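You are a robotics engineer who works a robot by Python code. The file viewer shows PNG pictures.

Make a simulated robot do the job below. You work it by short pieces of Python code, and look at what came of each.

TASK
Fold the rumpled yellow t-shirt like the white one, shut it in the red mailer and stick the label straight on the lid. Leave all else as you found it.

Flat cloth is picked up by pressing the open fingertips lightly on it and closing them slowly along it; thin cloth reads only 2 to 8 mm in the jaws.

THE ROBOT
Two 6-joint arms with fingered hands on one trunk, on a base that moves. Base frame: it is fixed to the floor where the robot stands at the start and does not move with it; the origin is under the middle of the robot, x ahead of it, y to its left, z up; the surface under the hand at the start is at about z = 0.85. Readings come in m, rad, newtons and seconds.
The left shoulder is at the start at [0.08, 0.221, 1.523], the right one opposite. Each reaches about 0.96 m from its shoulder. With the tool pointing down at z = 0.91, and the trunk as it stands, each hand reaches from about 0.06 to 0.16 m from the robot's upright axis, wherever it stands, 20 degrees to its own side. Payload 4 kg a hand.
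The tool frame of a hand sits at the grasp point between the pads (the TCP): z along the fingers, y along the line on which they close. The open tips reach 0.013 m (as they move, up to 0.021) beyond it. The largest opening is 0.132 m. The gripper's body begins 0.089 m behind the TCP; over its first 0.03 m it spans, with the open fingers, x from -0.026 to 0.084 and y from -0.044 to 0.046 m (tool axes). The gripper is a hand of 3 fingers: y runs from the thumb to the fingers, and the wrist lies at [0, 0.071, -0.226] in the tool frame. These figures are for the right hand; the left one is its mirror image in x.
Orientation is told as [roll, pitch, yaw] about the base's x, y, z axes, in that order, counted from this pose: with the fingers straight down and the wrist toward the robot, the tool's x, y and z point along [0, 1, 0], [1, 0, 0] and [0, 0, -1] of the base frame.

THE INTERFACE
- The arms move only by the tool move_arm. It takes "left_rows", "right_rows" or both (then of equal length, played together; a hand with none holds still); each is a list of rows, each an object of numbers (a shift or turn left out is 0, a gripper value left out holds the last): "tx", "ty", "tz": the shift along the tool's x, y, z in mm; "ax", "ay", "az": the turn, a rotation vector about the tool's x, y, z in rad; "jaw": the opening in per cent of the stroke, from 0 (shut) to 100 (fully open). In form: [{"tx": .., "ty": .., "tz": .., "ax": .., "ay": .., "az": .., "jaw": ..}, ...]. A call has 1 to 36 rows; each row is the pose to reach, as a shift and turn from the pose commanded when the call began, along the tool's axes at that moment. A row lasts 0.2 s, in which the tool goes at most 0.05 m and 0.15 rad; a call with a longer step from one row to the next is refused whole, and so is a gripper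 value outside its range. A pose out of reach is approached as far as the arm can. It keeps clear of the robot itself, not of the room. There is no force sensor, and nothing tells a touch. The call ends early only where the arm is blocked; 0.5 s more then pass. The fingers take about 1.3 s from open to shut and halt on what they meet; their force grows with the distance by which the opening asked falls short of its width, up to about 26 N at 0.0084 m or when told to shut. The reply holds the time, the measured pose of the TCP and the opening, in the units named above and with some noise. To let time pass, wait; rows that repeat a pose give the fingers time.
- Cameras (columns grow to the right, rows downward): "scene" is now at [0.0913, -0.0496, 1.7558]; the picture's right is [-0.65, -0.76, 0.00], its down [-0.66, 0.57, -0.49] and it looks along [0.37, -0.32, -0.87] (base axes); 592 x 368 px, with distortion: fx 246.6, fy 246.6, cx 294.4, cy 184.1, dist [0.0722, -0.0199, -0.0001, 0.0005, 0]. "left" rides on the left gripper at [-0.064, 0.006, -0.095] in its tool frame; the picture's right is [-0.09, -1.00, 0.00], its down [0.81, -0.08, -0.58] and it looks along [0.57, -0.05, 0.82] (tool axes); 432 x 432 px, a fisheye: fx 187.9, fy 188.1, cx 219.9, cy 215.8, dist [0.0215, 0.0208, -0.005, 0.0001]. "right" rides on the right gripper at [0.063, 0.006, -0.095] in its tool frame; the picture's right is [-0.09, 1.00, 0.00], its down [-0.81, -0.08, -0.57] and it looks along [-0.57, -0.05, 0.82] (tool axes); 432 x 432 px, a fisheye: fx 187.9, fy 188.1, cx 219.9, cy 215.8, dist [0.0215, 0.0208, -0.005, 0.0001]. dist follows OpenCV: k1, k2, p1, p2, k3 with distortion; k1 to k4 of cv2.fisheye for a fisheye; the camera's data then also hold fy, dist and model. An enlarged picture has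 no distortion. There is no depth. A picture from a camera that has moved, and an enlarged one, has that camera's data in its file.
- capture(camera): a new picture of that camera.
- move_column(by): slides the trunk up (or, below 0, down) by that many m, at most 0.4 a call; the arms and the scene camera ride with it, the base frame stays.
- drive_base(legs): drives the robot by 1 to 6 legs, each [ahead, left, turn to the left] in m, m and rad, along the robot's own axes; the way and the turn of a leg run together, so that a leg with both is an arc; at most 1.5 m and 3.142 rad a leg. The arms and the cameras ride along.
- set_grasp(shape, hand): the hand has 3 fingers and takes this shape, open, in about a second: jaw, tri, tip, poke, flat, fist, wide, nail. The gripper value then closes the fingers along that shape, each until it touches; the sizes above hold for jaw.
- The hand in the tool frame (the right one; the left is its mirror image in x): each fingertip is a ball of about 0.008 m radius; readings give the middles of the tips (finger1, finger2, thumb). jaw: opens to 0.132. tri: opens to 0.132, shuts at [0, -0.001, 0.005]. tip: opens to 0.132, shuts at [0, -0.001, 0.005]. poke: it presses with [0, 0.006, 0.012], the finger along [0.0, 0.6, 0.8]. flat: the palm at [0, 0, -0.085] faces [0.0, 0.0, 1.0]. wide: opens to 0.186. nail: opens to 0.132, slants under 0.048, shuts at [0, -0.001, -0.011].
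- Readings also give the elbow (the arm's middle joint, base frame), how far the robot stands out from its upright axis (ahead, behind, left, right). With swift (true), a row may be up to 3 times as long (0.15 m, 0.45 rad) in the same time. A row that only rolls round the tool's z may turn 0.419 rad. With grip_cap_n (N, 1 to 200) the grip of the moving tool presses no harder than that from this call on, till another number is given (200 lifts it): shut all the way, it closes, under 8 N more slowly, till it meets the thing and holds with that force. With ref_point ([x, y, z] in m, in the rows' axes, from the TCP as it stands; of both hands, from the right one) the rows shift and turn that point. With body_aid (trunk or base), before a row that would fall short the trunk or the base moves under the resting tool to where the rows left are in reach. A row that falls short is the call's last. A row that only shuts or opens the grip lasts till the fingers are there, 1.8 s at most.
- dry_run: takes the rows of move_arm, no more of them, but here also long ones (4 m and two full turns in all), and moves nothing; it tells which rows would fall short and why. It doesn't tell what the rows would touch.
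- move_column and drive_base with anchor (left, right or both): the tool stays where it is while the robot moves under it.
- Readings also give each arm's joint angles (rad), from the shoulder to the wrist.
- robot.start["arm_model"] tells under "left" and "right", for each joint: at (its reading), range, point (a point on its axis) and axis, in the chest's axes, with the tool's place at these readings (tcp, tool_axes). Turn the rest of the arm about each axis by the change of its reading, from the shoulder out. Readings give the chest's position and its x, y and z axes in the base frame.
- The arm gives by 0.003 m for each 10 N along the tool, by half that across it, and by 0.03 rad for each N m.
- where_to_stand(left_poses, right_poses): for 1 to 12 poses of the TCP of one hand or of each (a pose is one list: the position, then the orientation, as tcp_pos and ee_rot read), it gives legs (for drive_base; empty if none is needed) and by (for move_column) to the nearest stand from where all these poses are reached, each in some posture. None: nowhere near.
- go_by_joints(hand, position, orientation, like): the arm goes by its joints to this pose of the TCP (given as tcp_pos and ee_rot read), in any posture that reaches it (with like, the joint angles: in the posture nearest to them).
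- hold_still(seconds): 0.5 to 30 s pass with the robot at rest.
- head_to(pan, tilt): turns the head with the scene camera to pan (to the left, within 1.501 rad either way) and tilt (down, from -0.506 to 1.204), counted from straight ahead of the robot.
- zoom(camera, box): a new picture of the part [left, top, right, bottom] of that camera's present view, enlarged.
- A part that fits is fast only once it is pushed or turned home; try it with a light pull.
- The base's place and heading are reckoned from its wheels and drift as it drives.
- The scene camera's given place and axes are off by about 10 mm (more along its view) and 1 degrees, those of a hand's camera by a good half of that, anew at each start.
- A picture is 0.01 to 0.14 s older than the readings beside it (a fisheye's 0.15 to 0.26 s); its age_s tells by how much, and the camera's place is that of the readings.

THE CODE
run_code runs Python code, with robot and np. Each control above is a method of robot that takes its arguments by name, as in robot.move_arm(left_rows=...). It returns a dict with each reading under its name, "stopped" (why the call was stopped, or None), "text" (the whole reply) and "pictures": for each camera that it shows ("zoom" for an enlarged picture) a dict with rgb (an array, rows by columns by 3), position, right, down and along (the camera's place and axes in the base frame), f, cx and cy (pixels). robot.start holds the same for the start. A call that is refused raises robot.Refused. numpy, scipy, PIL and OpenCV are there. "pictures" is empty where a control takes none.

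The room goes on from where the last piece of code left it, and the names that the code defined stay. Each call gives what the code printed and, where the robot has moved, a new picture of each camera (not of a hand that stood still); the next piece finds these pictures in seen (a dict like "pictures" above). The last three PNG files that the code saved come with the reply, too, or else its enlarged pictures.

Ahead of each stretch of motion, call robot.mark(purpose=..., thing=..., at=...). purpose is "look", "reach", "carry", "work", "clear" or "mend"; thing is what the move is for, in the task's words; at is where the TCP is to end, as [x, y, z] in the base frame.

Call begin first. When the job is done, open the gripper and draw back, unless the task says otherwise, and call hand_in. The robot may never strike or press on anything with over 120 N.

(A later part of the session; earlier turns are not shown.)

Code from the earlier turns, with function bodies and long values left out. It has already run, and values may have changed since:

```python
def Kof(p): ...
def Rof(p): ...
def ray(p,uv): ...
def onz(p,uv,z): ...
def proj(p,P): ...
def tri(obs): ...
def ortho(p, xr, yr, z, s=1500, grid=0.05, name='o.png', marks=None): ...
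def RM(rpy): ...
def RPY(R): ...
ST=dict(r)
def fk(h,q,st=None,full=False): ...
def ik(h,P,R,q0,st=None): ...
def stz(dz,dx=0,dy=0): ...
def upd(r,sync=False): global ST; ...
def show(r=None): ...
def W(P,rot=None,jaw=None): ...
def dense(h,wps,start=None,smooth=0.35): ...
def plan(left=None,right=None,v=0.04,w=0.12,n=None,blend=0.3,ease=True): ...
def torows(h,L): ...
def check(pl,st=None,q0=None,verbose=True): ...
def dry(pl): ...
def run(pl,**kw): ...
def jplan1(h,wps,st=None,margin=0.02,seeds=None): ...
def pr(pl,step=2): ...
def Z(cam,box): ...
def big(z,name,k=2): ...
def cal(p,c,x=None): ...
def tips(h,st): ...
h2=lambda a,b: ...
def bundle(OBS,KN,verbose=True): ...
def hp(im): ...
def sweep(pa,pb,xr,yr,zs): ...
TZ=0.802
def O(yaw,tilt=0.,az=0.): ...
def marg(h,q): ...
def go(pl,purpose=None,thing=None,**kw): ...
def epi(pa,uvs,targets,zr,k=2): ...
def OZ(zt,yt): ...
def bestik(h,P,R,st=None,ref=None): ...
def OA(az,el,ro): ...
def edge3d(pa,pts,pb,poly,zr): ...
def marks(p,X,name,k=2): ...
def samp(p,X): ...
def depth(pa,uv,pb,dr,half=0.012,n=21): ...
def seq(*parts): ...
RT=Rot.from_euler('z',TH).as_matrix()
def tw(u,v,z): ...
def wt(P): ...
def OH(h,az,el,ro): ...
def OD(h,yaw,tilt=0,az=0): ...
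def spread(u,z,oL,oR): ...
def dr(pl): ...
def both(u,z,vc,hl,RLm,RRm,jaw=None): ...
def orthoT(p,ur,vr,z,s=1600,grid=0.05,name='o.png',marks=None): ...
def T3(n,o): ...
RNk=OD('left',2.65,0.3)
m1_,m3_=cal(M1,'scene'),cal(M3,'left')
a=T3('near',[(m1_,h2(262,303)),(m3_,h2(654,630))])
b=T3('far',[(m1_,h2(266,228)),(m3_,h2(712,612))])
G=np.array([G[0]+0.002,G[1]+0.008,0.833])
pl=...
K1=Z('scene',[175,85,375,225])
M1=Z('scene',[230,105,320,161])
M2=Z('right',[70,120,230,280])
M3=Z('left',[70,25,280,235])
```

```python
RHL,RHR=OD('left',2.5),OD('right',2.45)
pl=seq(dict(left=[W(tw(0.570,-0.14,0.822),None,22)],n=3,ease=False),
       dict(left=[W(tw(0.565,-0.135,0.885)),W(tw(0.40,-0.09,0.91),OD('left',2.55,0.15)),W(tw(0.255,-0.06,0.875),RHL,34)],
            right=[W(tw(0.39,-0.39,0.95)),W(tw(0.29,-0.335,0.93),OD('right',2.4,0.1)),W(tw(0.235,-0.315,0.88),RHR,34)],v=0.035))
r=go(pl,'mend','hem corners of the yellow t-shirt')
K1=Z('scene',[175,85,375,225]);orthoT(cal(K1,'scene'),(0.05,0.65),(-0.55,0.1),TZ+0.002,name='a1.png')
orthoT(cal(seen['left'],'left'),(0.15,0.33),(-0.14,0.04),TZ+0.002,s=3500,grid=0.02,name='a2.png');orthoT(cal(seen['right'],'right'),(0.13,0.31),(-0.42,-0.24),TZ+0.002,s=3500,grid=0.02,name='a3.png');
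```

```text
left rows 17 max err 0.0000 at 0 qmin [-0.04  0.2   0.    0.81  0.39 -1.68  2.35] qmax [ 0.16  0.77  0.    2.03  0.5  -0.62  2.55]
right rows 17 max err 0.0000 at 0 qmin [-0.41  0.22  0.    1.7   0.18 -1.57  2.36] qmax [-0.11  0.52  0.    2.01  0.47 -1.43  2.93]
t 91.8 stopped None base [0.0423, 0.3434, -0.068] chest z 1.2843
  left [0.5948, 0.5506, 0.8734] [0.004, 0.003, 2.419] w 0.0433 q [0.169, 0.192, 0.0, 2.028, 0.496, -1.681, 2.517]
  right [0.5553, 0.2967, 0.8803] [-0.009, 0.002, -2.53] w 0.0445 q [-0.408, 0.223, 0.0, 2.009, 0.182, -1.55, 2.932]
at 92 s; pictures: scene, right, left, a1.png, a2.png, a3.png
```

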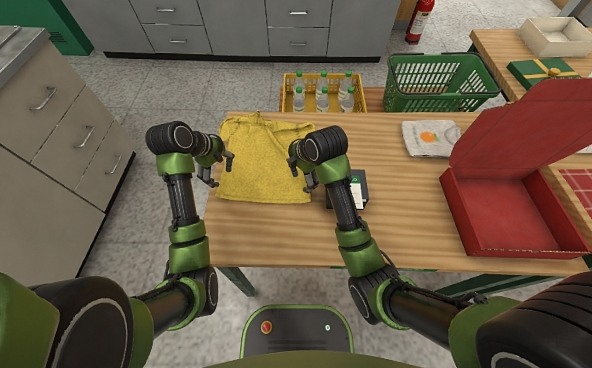

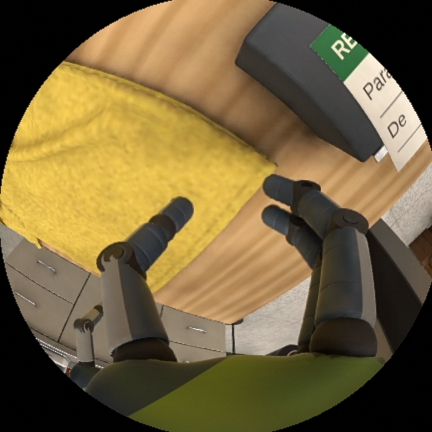

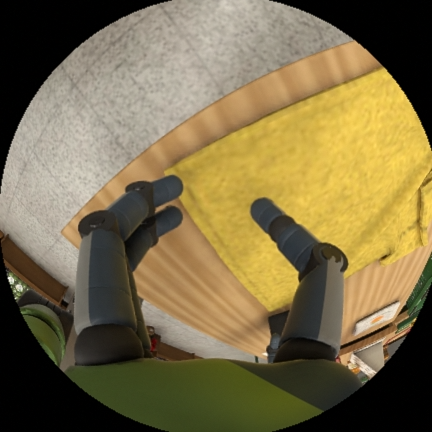

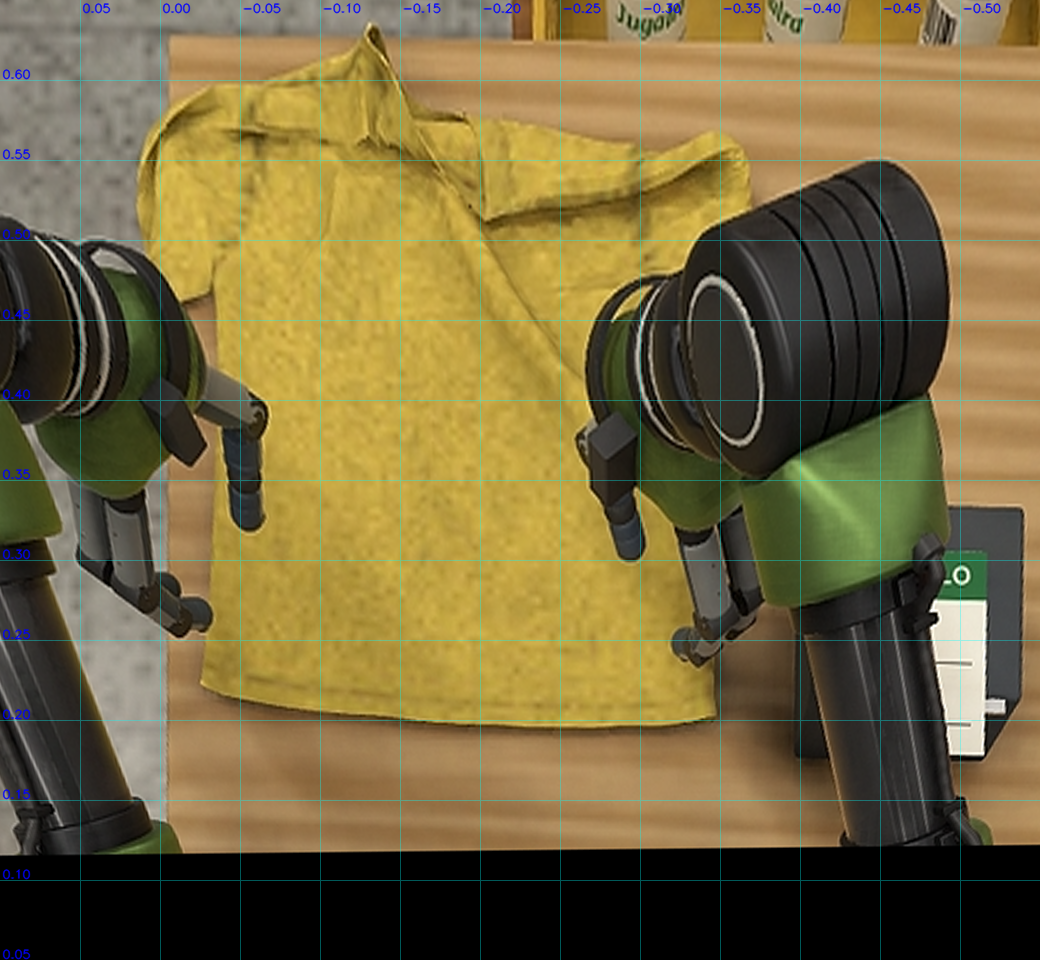

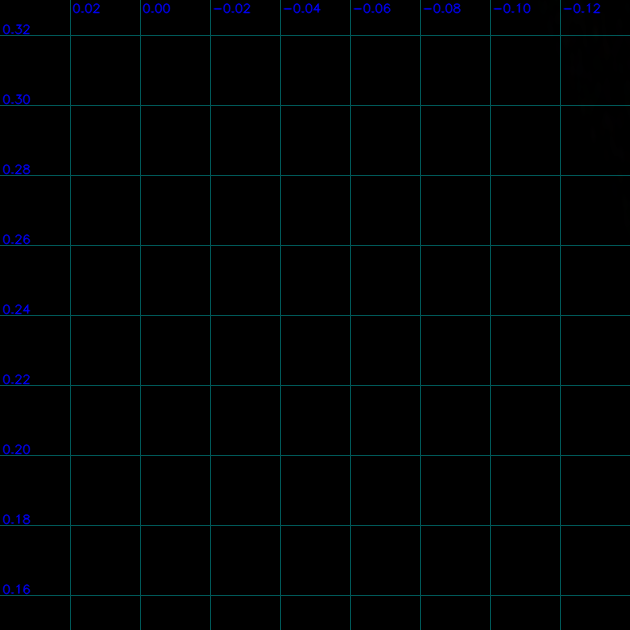

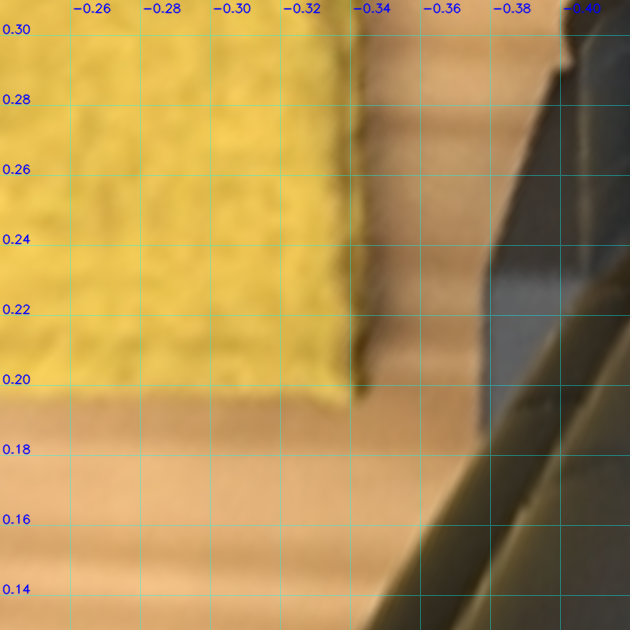

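```python
k1=cal(K1,'scene')
def opx(p,u,v,z=TZ+0.002): return proj(p,tw(u,v,z))[0]
T3('hemR',[(k1,opx(k1,0.202,-0.347)),(cal(seen['right'],'right'),(278.5,166))])
T3('hemL',[(k1,opx(k1,0.221,-0.026)),(cal(seen['left'],'left'),(166,172))])
gl,gr=tw(0.255,-0.062,0.812),tw(0.236,-0.311,0.812)
robot.mark(purpose='mend',thing='hem corners of the yellow t-shirt',at=[float(x) for x in gl])
pl=plan(left=[W(gl+[0,0,0.015]),W(gl)],right=[W(gr+[0,0,0.015]),W(gr)],v=[0.025,0.008])
r=run(pl);print(wt(ST['left_tcp_pos']),wt(ST['right_tcp_pos']),ST['left_fingertips'],ST['right_fingertips'])
```

```text
hemR [ 0.1977 -0.3471  0.8119] [0.0006 0.0006]
hemL [ 0.2163 -0.0306  0.8134] [0.0011 0.0011]
t 93.4 stopped None base [0.0423, 0.3434, -0.068] chest z 1.2844
  left [0.5938, 0.5479, 0.8153] [-0.002, 0.003, 2.418] w 0.0445 q [0.162, 0.122, 0.0, 1.929, 0.489, -1.529, 2.44]
  right [0.5557, 0.2994, 0.8161] [-0.009, 0.002, -2.53] w 0.0445 q [-0.415, 0.154, 0.0, 1.89, 0.182, -1.365, 2.902]
[ 0.2545 -0.061   0.8153] [ 0.2364 -0.3117  0.8161] [[-0.0117, 0.0303, 0.0048], [0.0123, 0.0305, 0.0047], [-0.0001, -0.0321, 0.0035]] [[0.0118, 0.0303, 0.005], [-0.0122, 0.0298, 0.0049], [-0.0005, -0.0319, 0.0046]]
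at 93 s; pictures: scene, right, left
```

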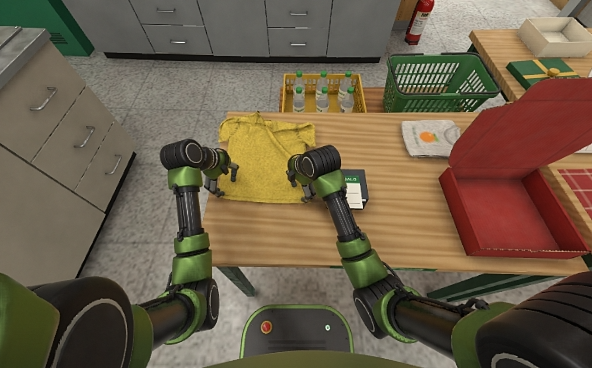

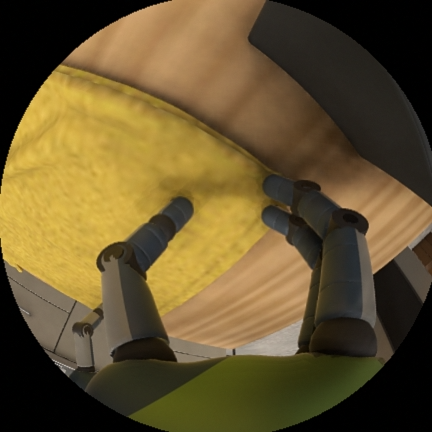

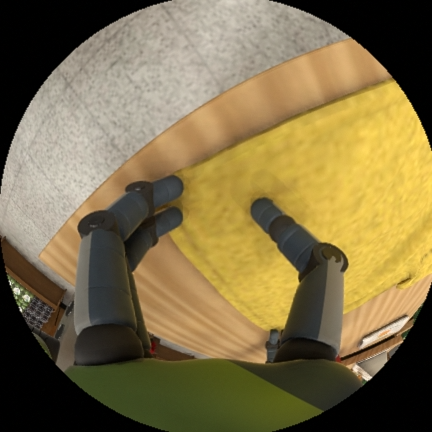

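```python
pl=plan(left=[W(gl+[0,0,0.002],None,0)],right=[W(gr+[0,0,0.002],None,0)],n=8,ease=False)
r=run(pl);print(wt(ST['left_tcp_pos']),wt(ST['right_tcp_pos']))
G1=Z('left',[150,130,300,280]);G2=Z('right',[150,130,300,280]);big(G1,'a1.png');big(G2,'a2.png')
```

```text
t 95.9 stopped None base [0.0423, 0.3434, -0.068] chest z 1.2841
  left [0.5959, 0.5471, 0.814] [0.003, 0.003, 2.418] w 0.0102 q [0.162, 0.122, 0.0, 1.927, 0.49, -1.529, 2.44]
  right [0.5564, 0.2991, 0.8154] [-0.009, 0.002, -2.53] w 0.009 q [-0.415, 0.148, 0.0, 1.892, 0.183, -1.361, 2.902]
[ 0.2566 -0.0616  0.814 ] [ 0.2371 -0.312   0.8154]
at 96 s; pictures: scene, right, left, a1.png, a2.png
```

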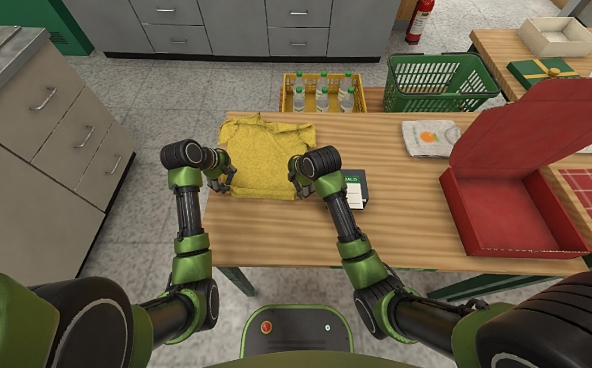

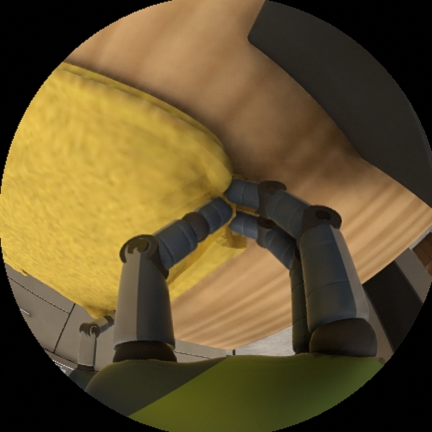

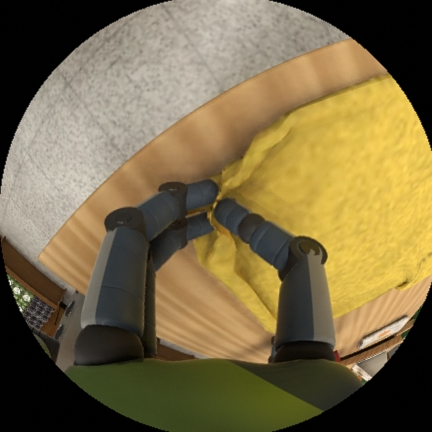

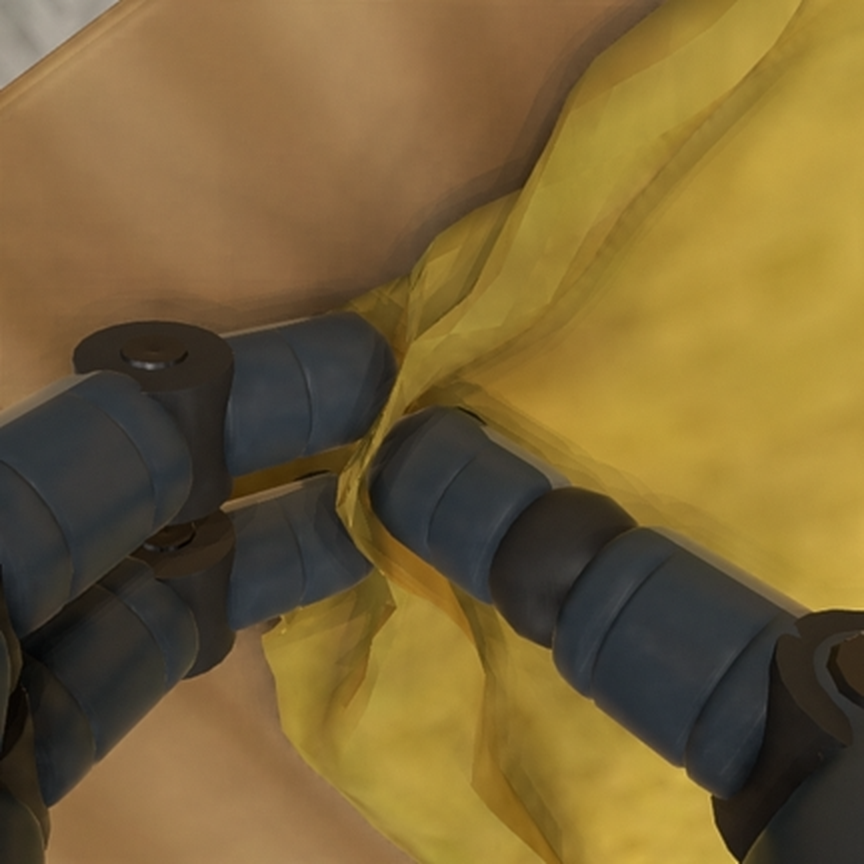

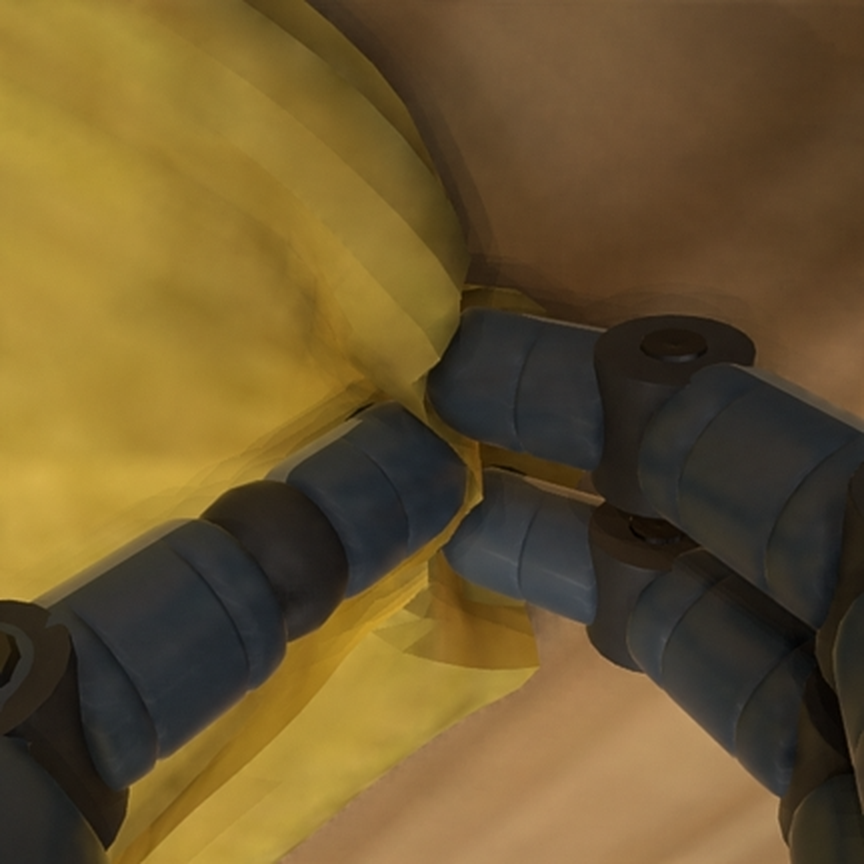

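```python
VC=-0.212;HL=0.128
def search(h,P,cands,st=None,q0=None,ref=None,top=3):
    out=[]
    for c in cands:
        R=OD(h,*c);q,e=ik(h,P,R,q0 if q0 is not None else [0,0.3,0,1.9,0.7,-1.3,2.2],st)
        if e<0.001: out.append((marg(h,q),c,q))
    out.sort(key=lambda x:-x[0]);return out[:top]
for u,z in((0.33,1.03),(0.46,1.29),(0.40,1.17),(0.27,1.03),(0.15,0.9),(0.09,0.82)):
    for h,s in(('left',1),('right',-1)):
        tl_=[0.3,0.6,0.9] if z>0.95 else [0,0.3]
        o=search(h,tw(u,VC+s*HL,z),[(y,t,a) for y in(2.0,2.3) for t in tl_ for a in(-0.7,0)],top=2)
        print(u,z,h,[(round(m,2),c,q.round(2).tolist()) for m,c,q in o])
```

```text
0.33 1.03 left [(np.float64(0.56), (2.0, 0.9, -0.7), [0.39, 0.26, 0.0, 2.0, 1.43, -1.44, 1.93]), (np.float64(0.5), (2.3, 0.9, -0.7), [0.38, 0.21, 0.0, 2.06, 1.33, -1.26, 2.19])]
0.33 1.03 right [(np.float64(0.48), (2.0, 0.6, -0.7), [-0.11, 0.35, 0.0, 2.09, 0.84, -1.4, 2.36]), (np.float64(0.45), (2.0, 0.9, -0.7), [-0.06, 0.17, 0.0, 2.12, 1.08, -1.11, 2.08])]
0.46 1.29 left [(np.float64(0.56), (2.0, 0.9, -0.7), [0.3, 0.98, 0.0, 1.61, 1.31, -1.44, 2.27]), (np.float64(0.55), (2.3, 0.9, 0), [0.11, 0.9, 0.0, 1.92, 0.62, -1.45, 2.32])]
0.46 1.29 right [(np.float64(0.59), (2.0, 0.9, -0.7), [-0.04, 0.94, 0.0, 1.73, 0.98, -1.31, 2.41]), (np.float64(0.57), (2.3, 0.9, 0), [-0.28, 0.91, 0.0, 1.88, 0.22, -1.37, 2.44])]
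0.4 1.17 left [(np.float64(0.56), (2.0, 0.9, -0.7), [0.34, 0.64, 0.0, 1.87, 1.36, -1.44, 2.19]), (np.float64(0.53), (2.3, 0.9, -0.7), [0.32, 0.59, 0.0, 1.95, 1.2, -1.3, 2.47])]
0.4 1.17 right [(np.float64(0.58), (2.0, 0.9, -0.7), [-0.05, 0.58, 0.0, 1.99, 0.99, -1.26, 2.33]), (np.float64(0.46), (2.0, 0.9, 0), [-0.29, 0.59, 0.0, 2.1, 0.35, -1.42, 2.16])]
0.27 1.03 left [(np.float64(0.39), (2.0, 0.9, -0.7), [0.46, 0.13, 0.0, 2.18, 1.47, -1.49, 1.97]), (np.float64(0.34), (2.3, 0.9, -0.7), [0.44, 0.08, 0.0, 2.23, 1.36, -1.32, 2.22])]
0.27 1.03 right [(np.float64(0.29), (2.0, 0.6, -0.7), [-0.13, 0.22, 0.0, 2.28, 0.81, -1.44, 2.42]), (np.float64(0.28), (2.3, 0.3, 0), [-0.35, 0.4, 0.0, 2.23, 0.23, -1.72, 2.72])]
0.15 0.9 left [(np.float64(0.18), (2.0, 0.3, -0.7), [0.36, -0.08, 0.0, 2.34, 1.01, -1.83, 2.08]), (np.float64(0.17), (2.3, 0.3, -0.7), [0.35, -0.14, 0.0, 2.4, 0.88, -1.66, 2.3])]
0.15 0.9 right [(np.float64(0.23), (2.0, 0, -0.7), [-0.36, 0.09, 0.0, 2.25, 0.48, -1.78, 2.6]), (np.float64(0.23), (2.0, 0, 0), [-0.36, 0.09, 0.0, 2.25, 0.48, -1.78, 2.6])]
0.09 0.82 left [(np.float64(0.25), (2.0, 0.3, -0.7), [0.45, -0.34, 0.0, 2.31, 0.99, -1.74, 1.79]), (np.float64(0.21), (2.3, 0.3, -0.7), [0.44, -0.41, 0.0, 2.35, 0.92, -1.53, 2.0])]
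0.09 0.82 right [(np.float64(0.3), (2.0, 0, -0.7), [-0.43, -0.18, 0.0, 2.27, 0.43, -1.52, 2.55]), (np.float64(0.3), (2.0, 0, 0), [-0.43, -0.18, 0.0, 2.27, 0.43, -1.52, 2.55])]
at 96 s; pictures: none, as the robot has not moved
```

```python
ws=[(W(tw(0.275,-0.07,0.88),OD('left',2.35,0.1,-0.7)),W(tw(0.26,-0.318,0.88),OD('right',2.3,0.1,-0.7))),
    both(0.34,1.03,-0.20,0.126,OD('left',2.15,0.6,-0.7),OD('right',2.1,0.6,-0.7)),
    both(0.45,1.30,VC,0.128,OD('left',2.1,0.9,-0.7),OD('right',2.05,0.9,-0.7))]
pl=plan(left=[w[0] for w in ws],right=[w[1] for w in ws],v=[0.025,0.04,0.04])
r=go(pl,'mend','hang the yellow t-shirt by its hem to open the neck')
K1=Z('scene',[180,10,360,170]);big(K1,'a1.png')
```

```text
left rows 17 max err 0.0000 at 8 qmin [ 0.16  0.13  0.    1.68  0.49 -1.65  2.31] qmax [ 0.32  0.97  0.    2.02  1.26 -1.41  2.44]
right rows 17 max err 0.0000 at 9 qmin [-0.41  0.16  0.    1.77  0.19 -1.44  2.48] qmax [-0.04  0.94  0.    2.07  0.94 -1.32  2.88]
t 100.5 stopped None base [0.0423, 0.3434, -0.068] chest z 1.2831
  left [0.786, 0.5127, 1.2982] [-0.399, 0.836, 1.841] w 0.0084 q [0.314, 0.965, 0.0, 1.698, 1.276, -1.415, 2.419]
  right [0.7685, 0.2521, 1.2991] [0.44, 0.815, -1.939] w 0.0076 q [-0.044, 0.934, 0.0, 1.789, 0.941, -1.319, 2.508]
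at 101 s; pictures: scene, right, left, a1.png
```

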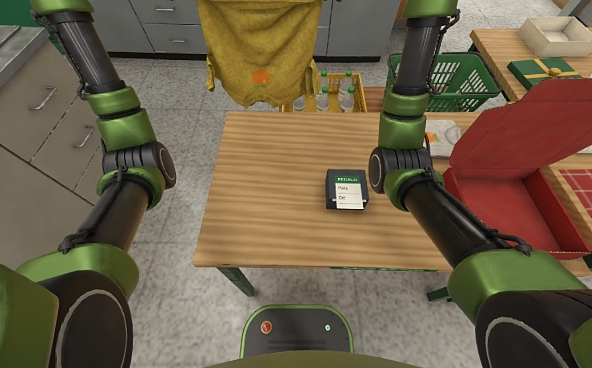

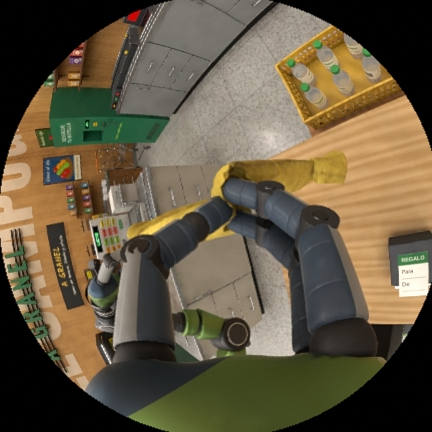

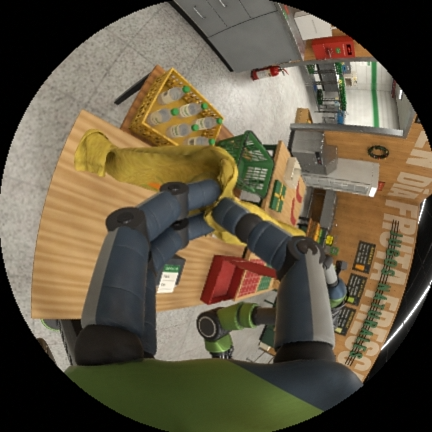

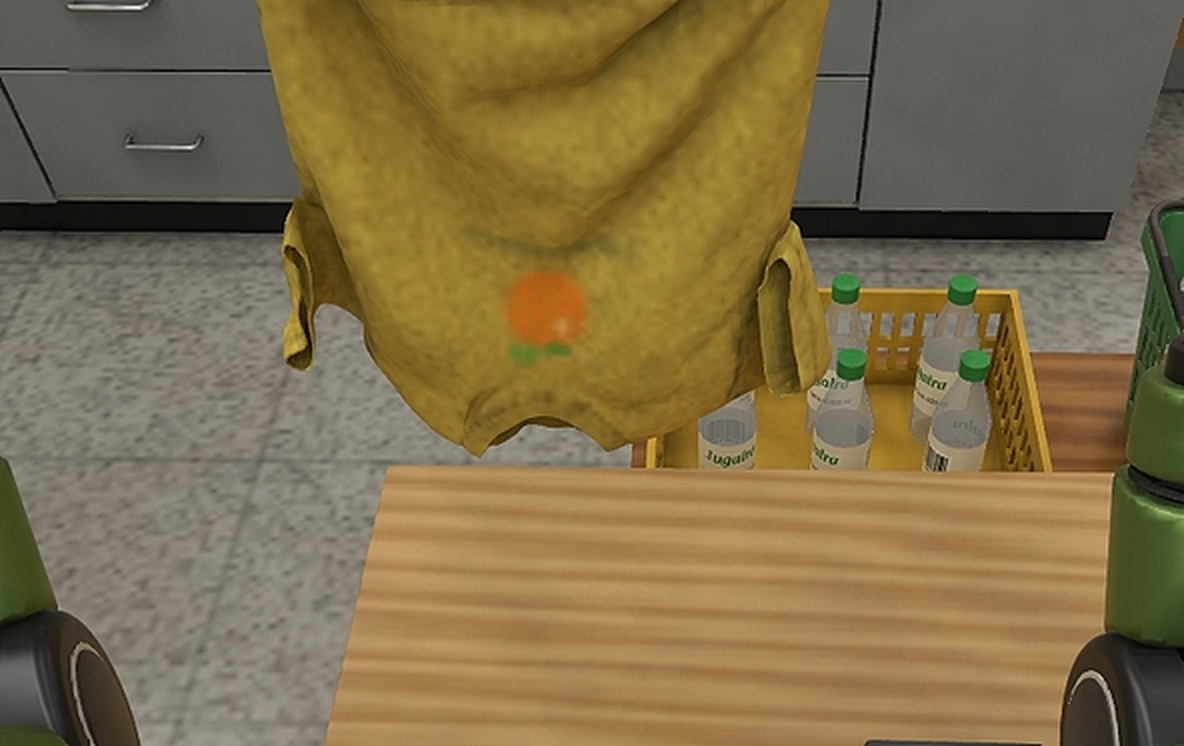

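```python
G1=Z('left',[190,160,330,300]);G2=Z('right',[110,150,250,290]);G3=Z('scene',[190,0,340,94])
PLm,PRm=np.array(ST['left_tcp_pos']),np.array(ST['right_tcp_pos'])
ln=np.linspace(PLm,PRm,9)
marks(cal(G1,'left'),np.r_[ln,ln[4:5]-[0,0,0.03],ln[4:5]-[0,0,0.06]],'a1.png');marks(cal(G2,'right'),np.r_[ln,ln[4:5]-[0,0,0.03],ln[4:5]-[0,0,0.06]],'a2.png');big(G3,'a3.png')
k1=cal(K1,'scene')
for n,uv in(('neckL',(478,455)),('neckR',(608,450)),('slL',(300,368)),('slR',(790,392)),('pitL',(305,195)),('pitR',(790,220))):
    d=ray(k1,[h2(*uv)])[0];o=k1['position'];t=(0.45-wt(o)[0])/(d@RT)[0];print(n,wt(o+d*t))
```

```text
neckL [ 0.45   -0.1359  0.9726]
neckR [ 0.45   -0.2246  0.9771]
slL [ 0.45   -0.0356  1.0423]
slR [ 0.45   -0.3447  1.0244]
pitL [ 0.45   -0.0725  1.1546]
pitR [ 0.45   -0.339   1.1398]
at 102 s; pictures: a1.png, a2.png, a3.png
```

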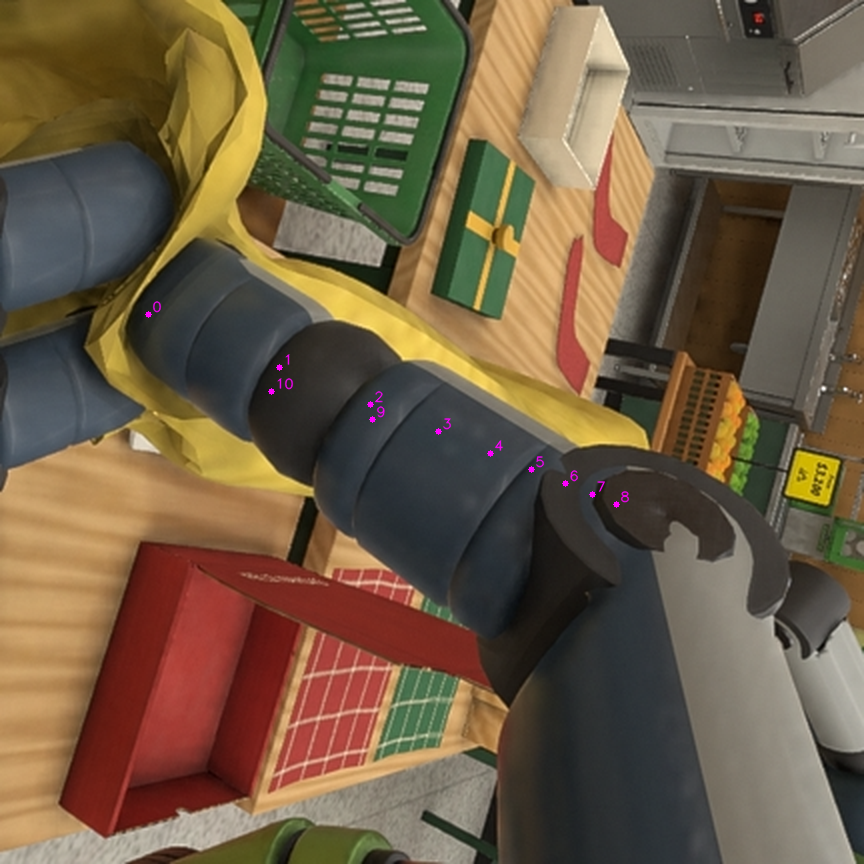

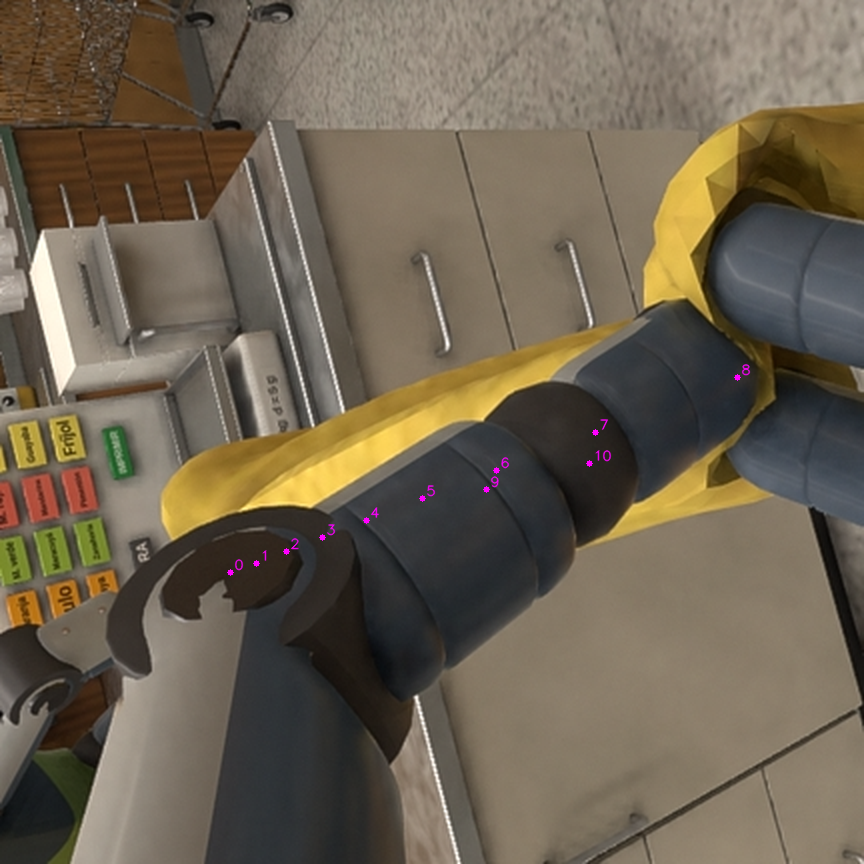

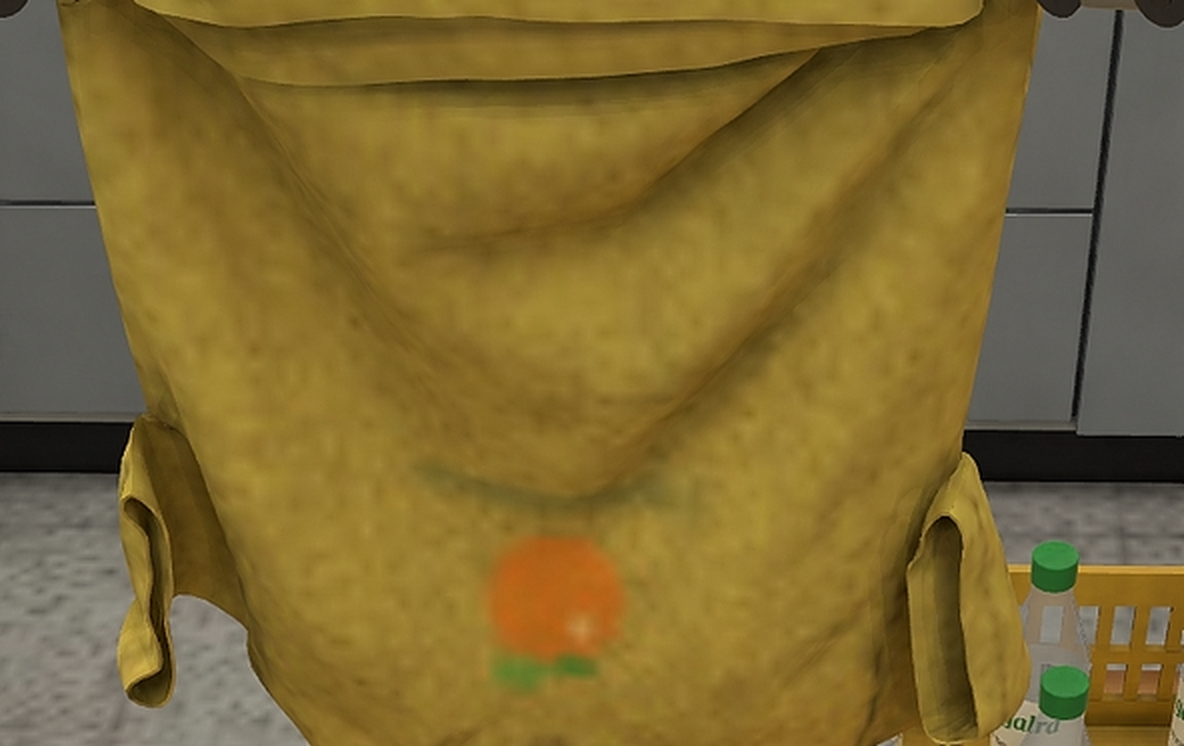

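```python
ws=[both(0.475,1.19,VC-0.005,0.126,OD('left',2.15,0.75,-0.6),OD('right',2.05,0.75,-0.6)),
    both(0.42,1.105,VC+0.02,0.125,OD('left',2.2,0.6,-0.6),OD('right',2.05,0.6,-0.6)),
    both(0.355,1.03,VC+0.065,0.125,OD('left',2.2,0.5,-0.6),OD('right',2.05,0.45,-0.6))]
pl=plan(left=[w[0] for w in ws],right=[w[1] for w in ws],v=0.025)
r=go(pl,'carry','lay the yellow t-shirt face down on the table')
K1=Z('scene',[175,40,375,165]);big(K1,'a1.png')
```

```text
left rows 16 max err 0.0000 at 6 qmin [ 0.24  0.49  0.    1.67  1.04 -1.64  2.28] qmax [ 0.38  0.97  0.    1.92  1.25 -1.42  2.41]
right rows 16 max err 0.0000 at 12 qmin [-0.3   0.5   0.    1.73  0.57 -1.43  2.37] qmax [-0.05  0.93  0.    1.93  0.93 -1.32  2.51]
t 106.3 stopped None base [0.0423, 0.3434, -0.068] chest z 1.2842
  left [0.6965, 0.5807, 1.0283] [-0.175, 0.472, 2.081] w 0.0084 q [0.393, 0.48, 0.0, 1.922, 1.07, -1.646, 2.279]
  right [0.6763, 0.3295, 1.0312] [0.219, 0.398, -2.086] w 0.0075 q [-0.3, 0.496, 0.0, 1.937, 0.571, -1.433, 2.513]
at 106 s; pictures: scene, right, left, a1.png
```

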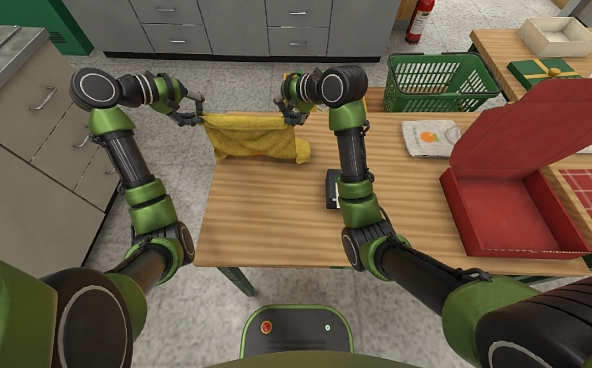

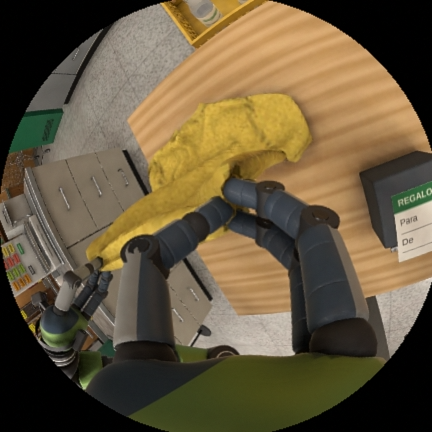

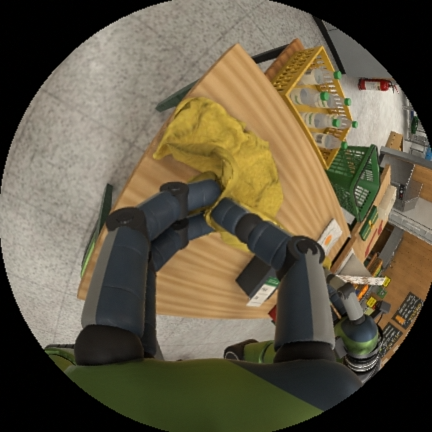

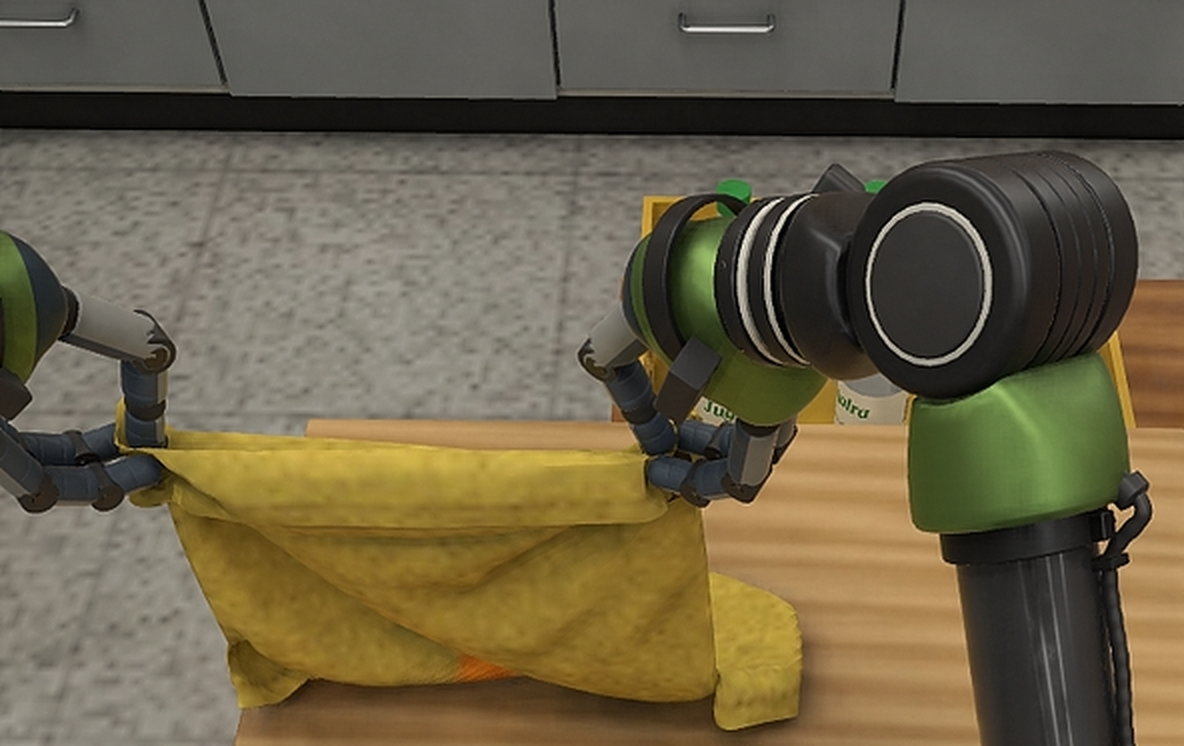

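```python
G1=Z('left',[140,85,300,245]);G2=Z('right',[140,75,320,235])
orthoT(cal(G1,'left'),(0.3,0.63),(-0.45,0.08),TZ+0.005,s=2000,name='a1.png');orthoT(cal(G2,'right'),(0.3,0.63),(-0.45,0.08),TZ+0.005,s=2000,name='a2.png');big(G1,'a3.png')
```

```text
at 106 s; pictures: a1.png, a2.png, a3.png
```

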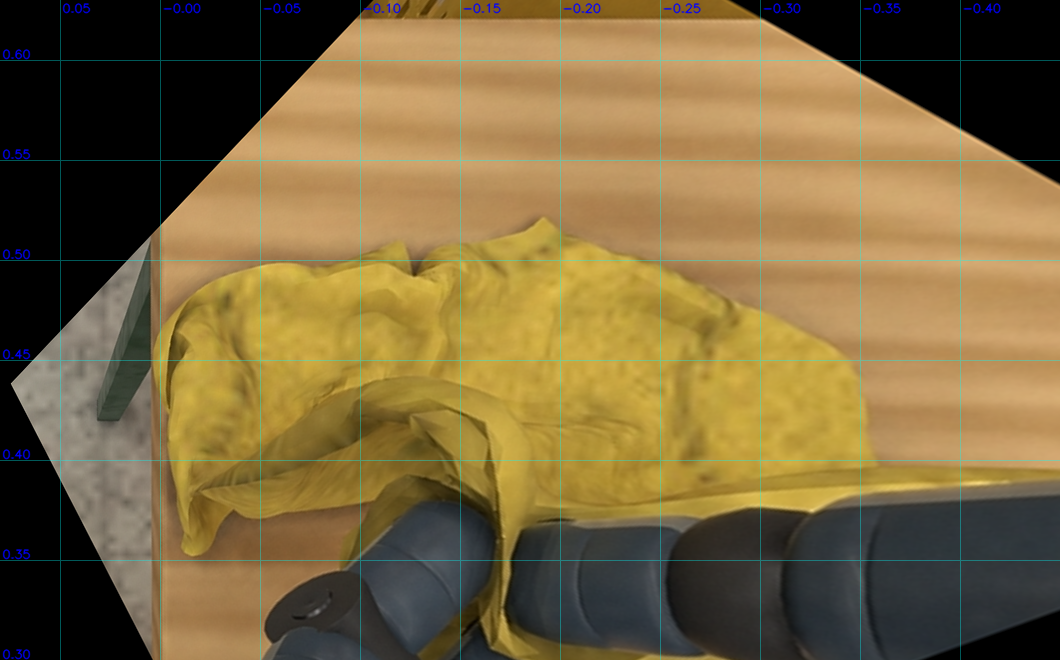

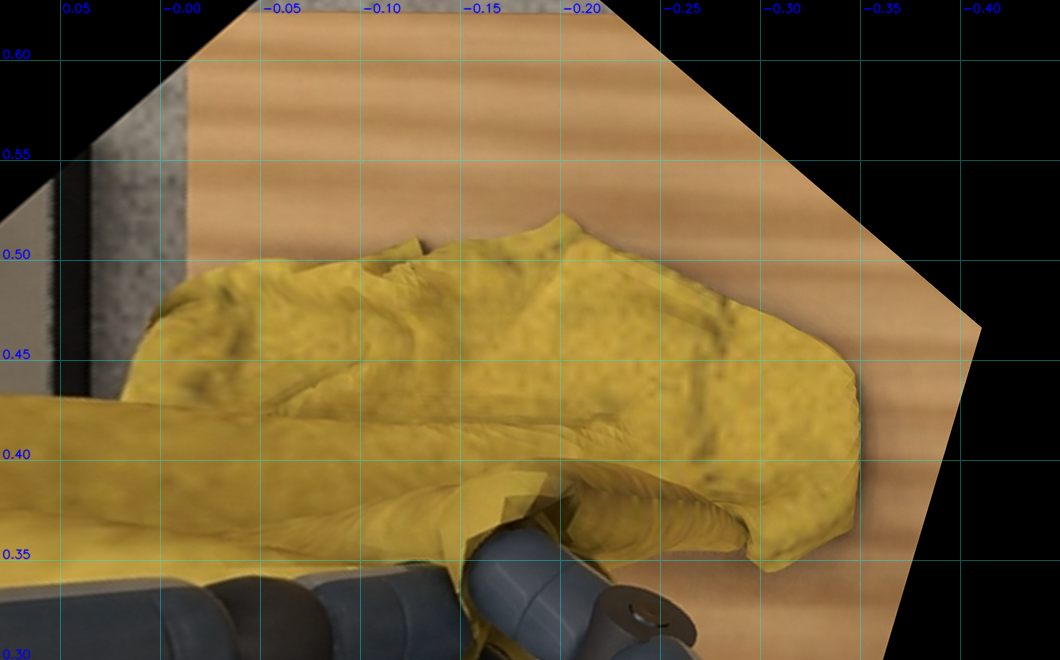

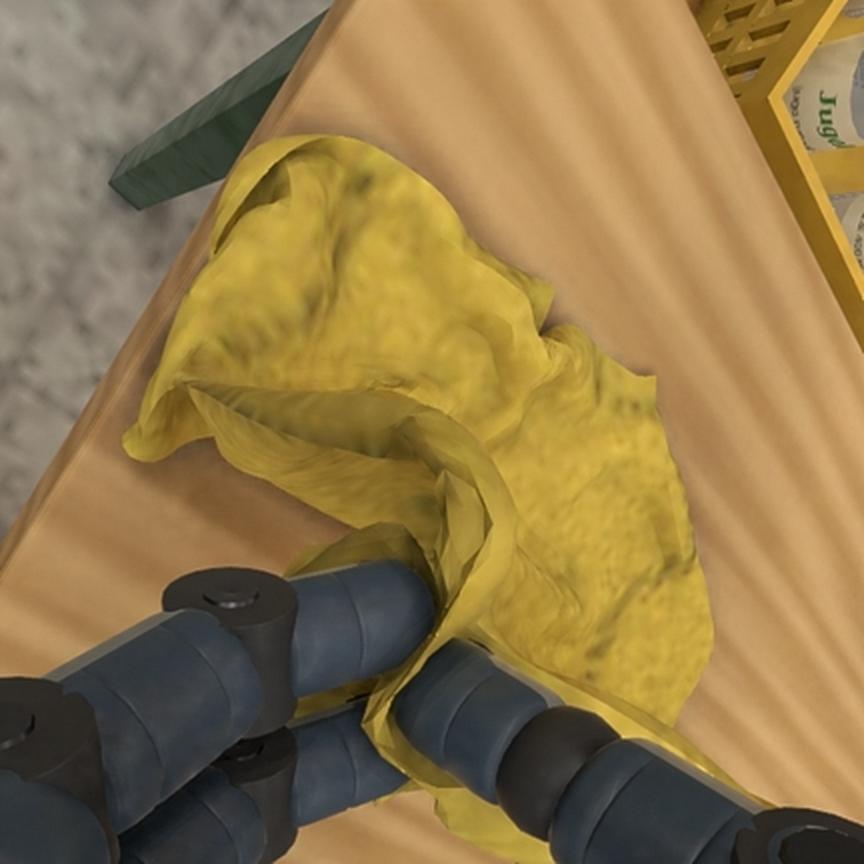

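```python
ws=[both(0.335,1.03,VC-0.045,0.124,OD('left',2.25,0.45,-0.5),OD('right',2.15,0.4,-0.5)),
    both(0.23,0.95,VC-0.015,0.124,OD('left',2.3,0.3,-0.4),OD('right',2.2,0.2,-0.3)),
    both(0.125,0.865,VC-0.005,0.124,OD('left',2.35,0.12,0),OD('right',2.25,0.05,0))]
pl=plan(left=[w[0] for w in ws],right=[w[1] for w in ws],v=0.025)
r=go(pl,'carry','lay the yellow t-shirt face down on the table')
K1=Z('scene',[165,105,375,250]);orthoT(cal(K1,'scene'),(0.03,0.6),(-0.55,0.1),TZ+0.004,name='a1.png');
```

```text
left rows 18 max err 0.0000 at 12 qmin [ 0.13 -0.21  0.    1.93  0.57 -1.67  2.28] qmax [ 0.37  0.48  0.    2.42  1.04 -1.6   2.47]
right rows 18 max err 0.0000 at 15 qmin [-0.45 -0.09  0.    1.93  0.26 -1.63  2.5 ] qmax [-0.14  0.5   0.    2.32  0.61 -1.44  2.78]
t 111.5 stopped None base [0.0423, 0.3434, -0.068] chest z 1.2844
  left [0.4621, 0.5259, 0.8623] [-0.084, 0.091, 2.266] w 0.0084 q [0.175, -0.223, 0.0, 2.423, 0.588, -1.62, 2.342]
  right [0.4427, 0.2784, 0.8639] [0.035, 0.036, -2.328] w 0.0077 q [-0.449, -0.086, 0.0, 2.32, 0.26, -1.539, 2.78]
at 112 s; pictures: scene, right, left, a1.png
```

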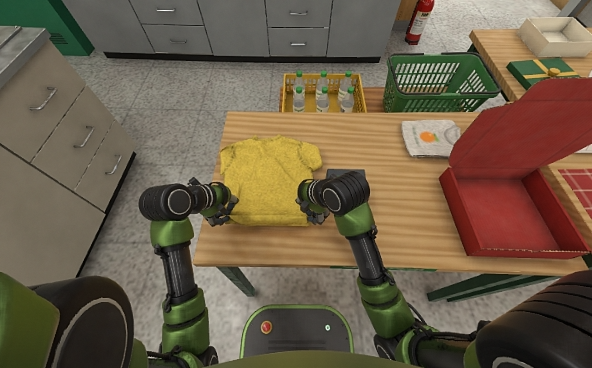

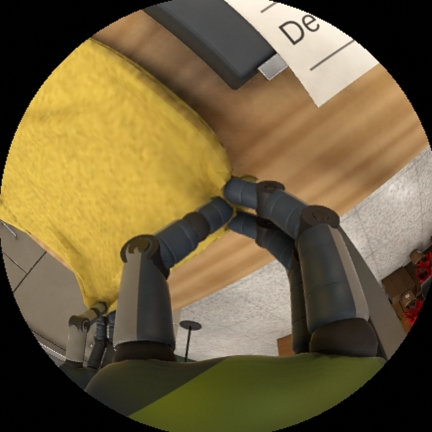

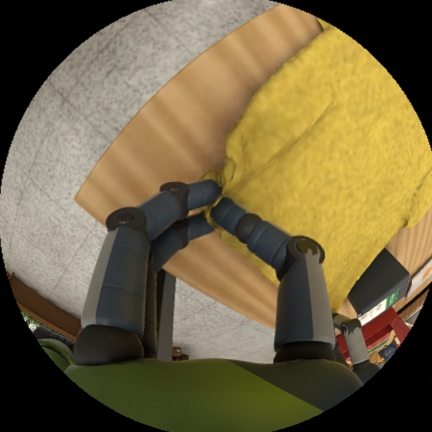

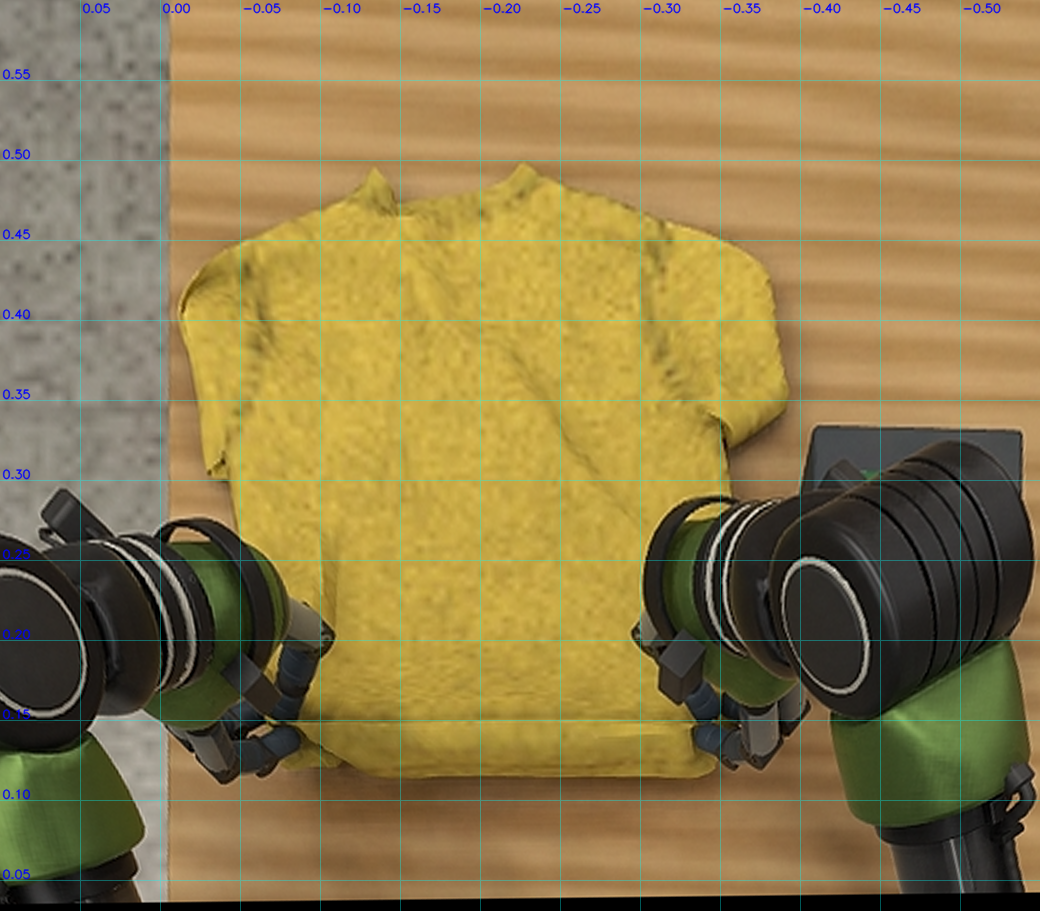

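```python
RL_,RR_=OD('left',2.4,0.0),OD('right',2.3,0.0)
ws=[both(0.128,0.845,-0.208,0.123,OD('left',2.38,0.05),OD('right',2.27,0.02)),both(0.145,0.824,-0.20,0.123,RL_,RR_),both(0.112,0.821,-0.198,0.124,RL_,RR_)]
pl=plan(left=[w[0] for w in ws],right=[w[1] for w in ws],v=0.012,blend=0.15)
r=go(pl,'carry','lay the yellow t-shirt face down on the table')
K1=Z('scene',[165,105,375,250]);orthoT(cal(K1,'scene'),(0.03,0.6),(-0.55,0.1),TZ+0.004,name='a1.png');
```

```text
left rows 10 max err 0.0000 at 9 qmin [ 0.17 -0.22  0.    2.24  0.54 -1.64  2.34] qmax [ 0.22 -0.14  0.    2.41  0.57 -1.63  2.37]
right rows 10 max err 0.0000 at 2 qmin [-0.52 -0.12  0.    2.15  0.21 -1.54  2.78] qmax [-0.45 -0.05  0.    2.3   0.26 -1.42  2.87]
t 114.0 stopped None base [0.0423, 0.3434, -0.068] chest z 1.2844
  left [0.4514, 0.5467, 0.8209] [0.005, 0.003, 2.317] w 0.0084 q [0.227, -0.229, 0.0, 2.314, 0.567, -1.635, 2.334]
  right [0.4316, 0.2986, 0.821] [-0.009, 0.005, -2.379] w 0.0076 q [-0.517, -0.129, 0.0, 2.225, 0.211, -1.422, 2.869]
at 114 s; pictures: scene, right, left, a1.png
```

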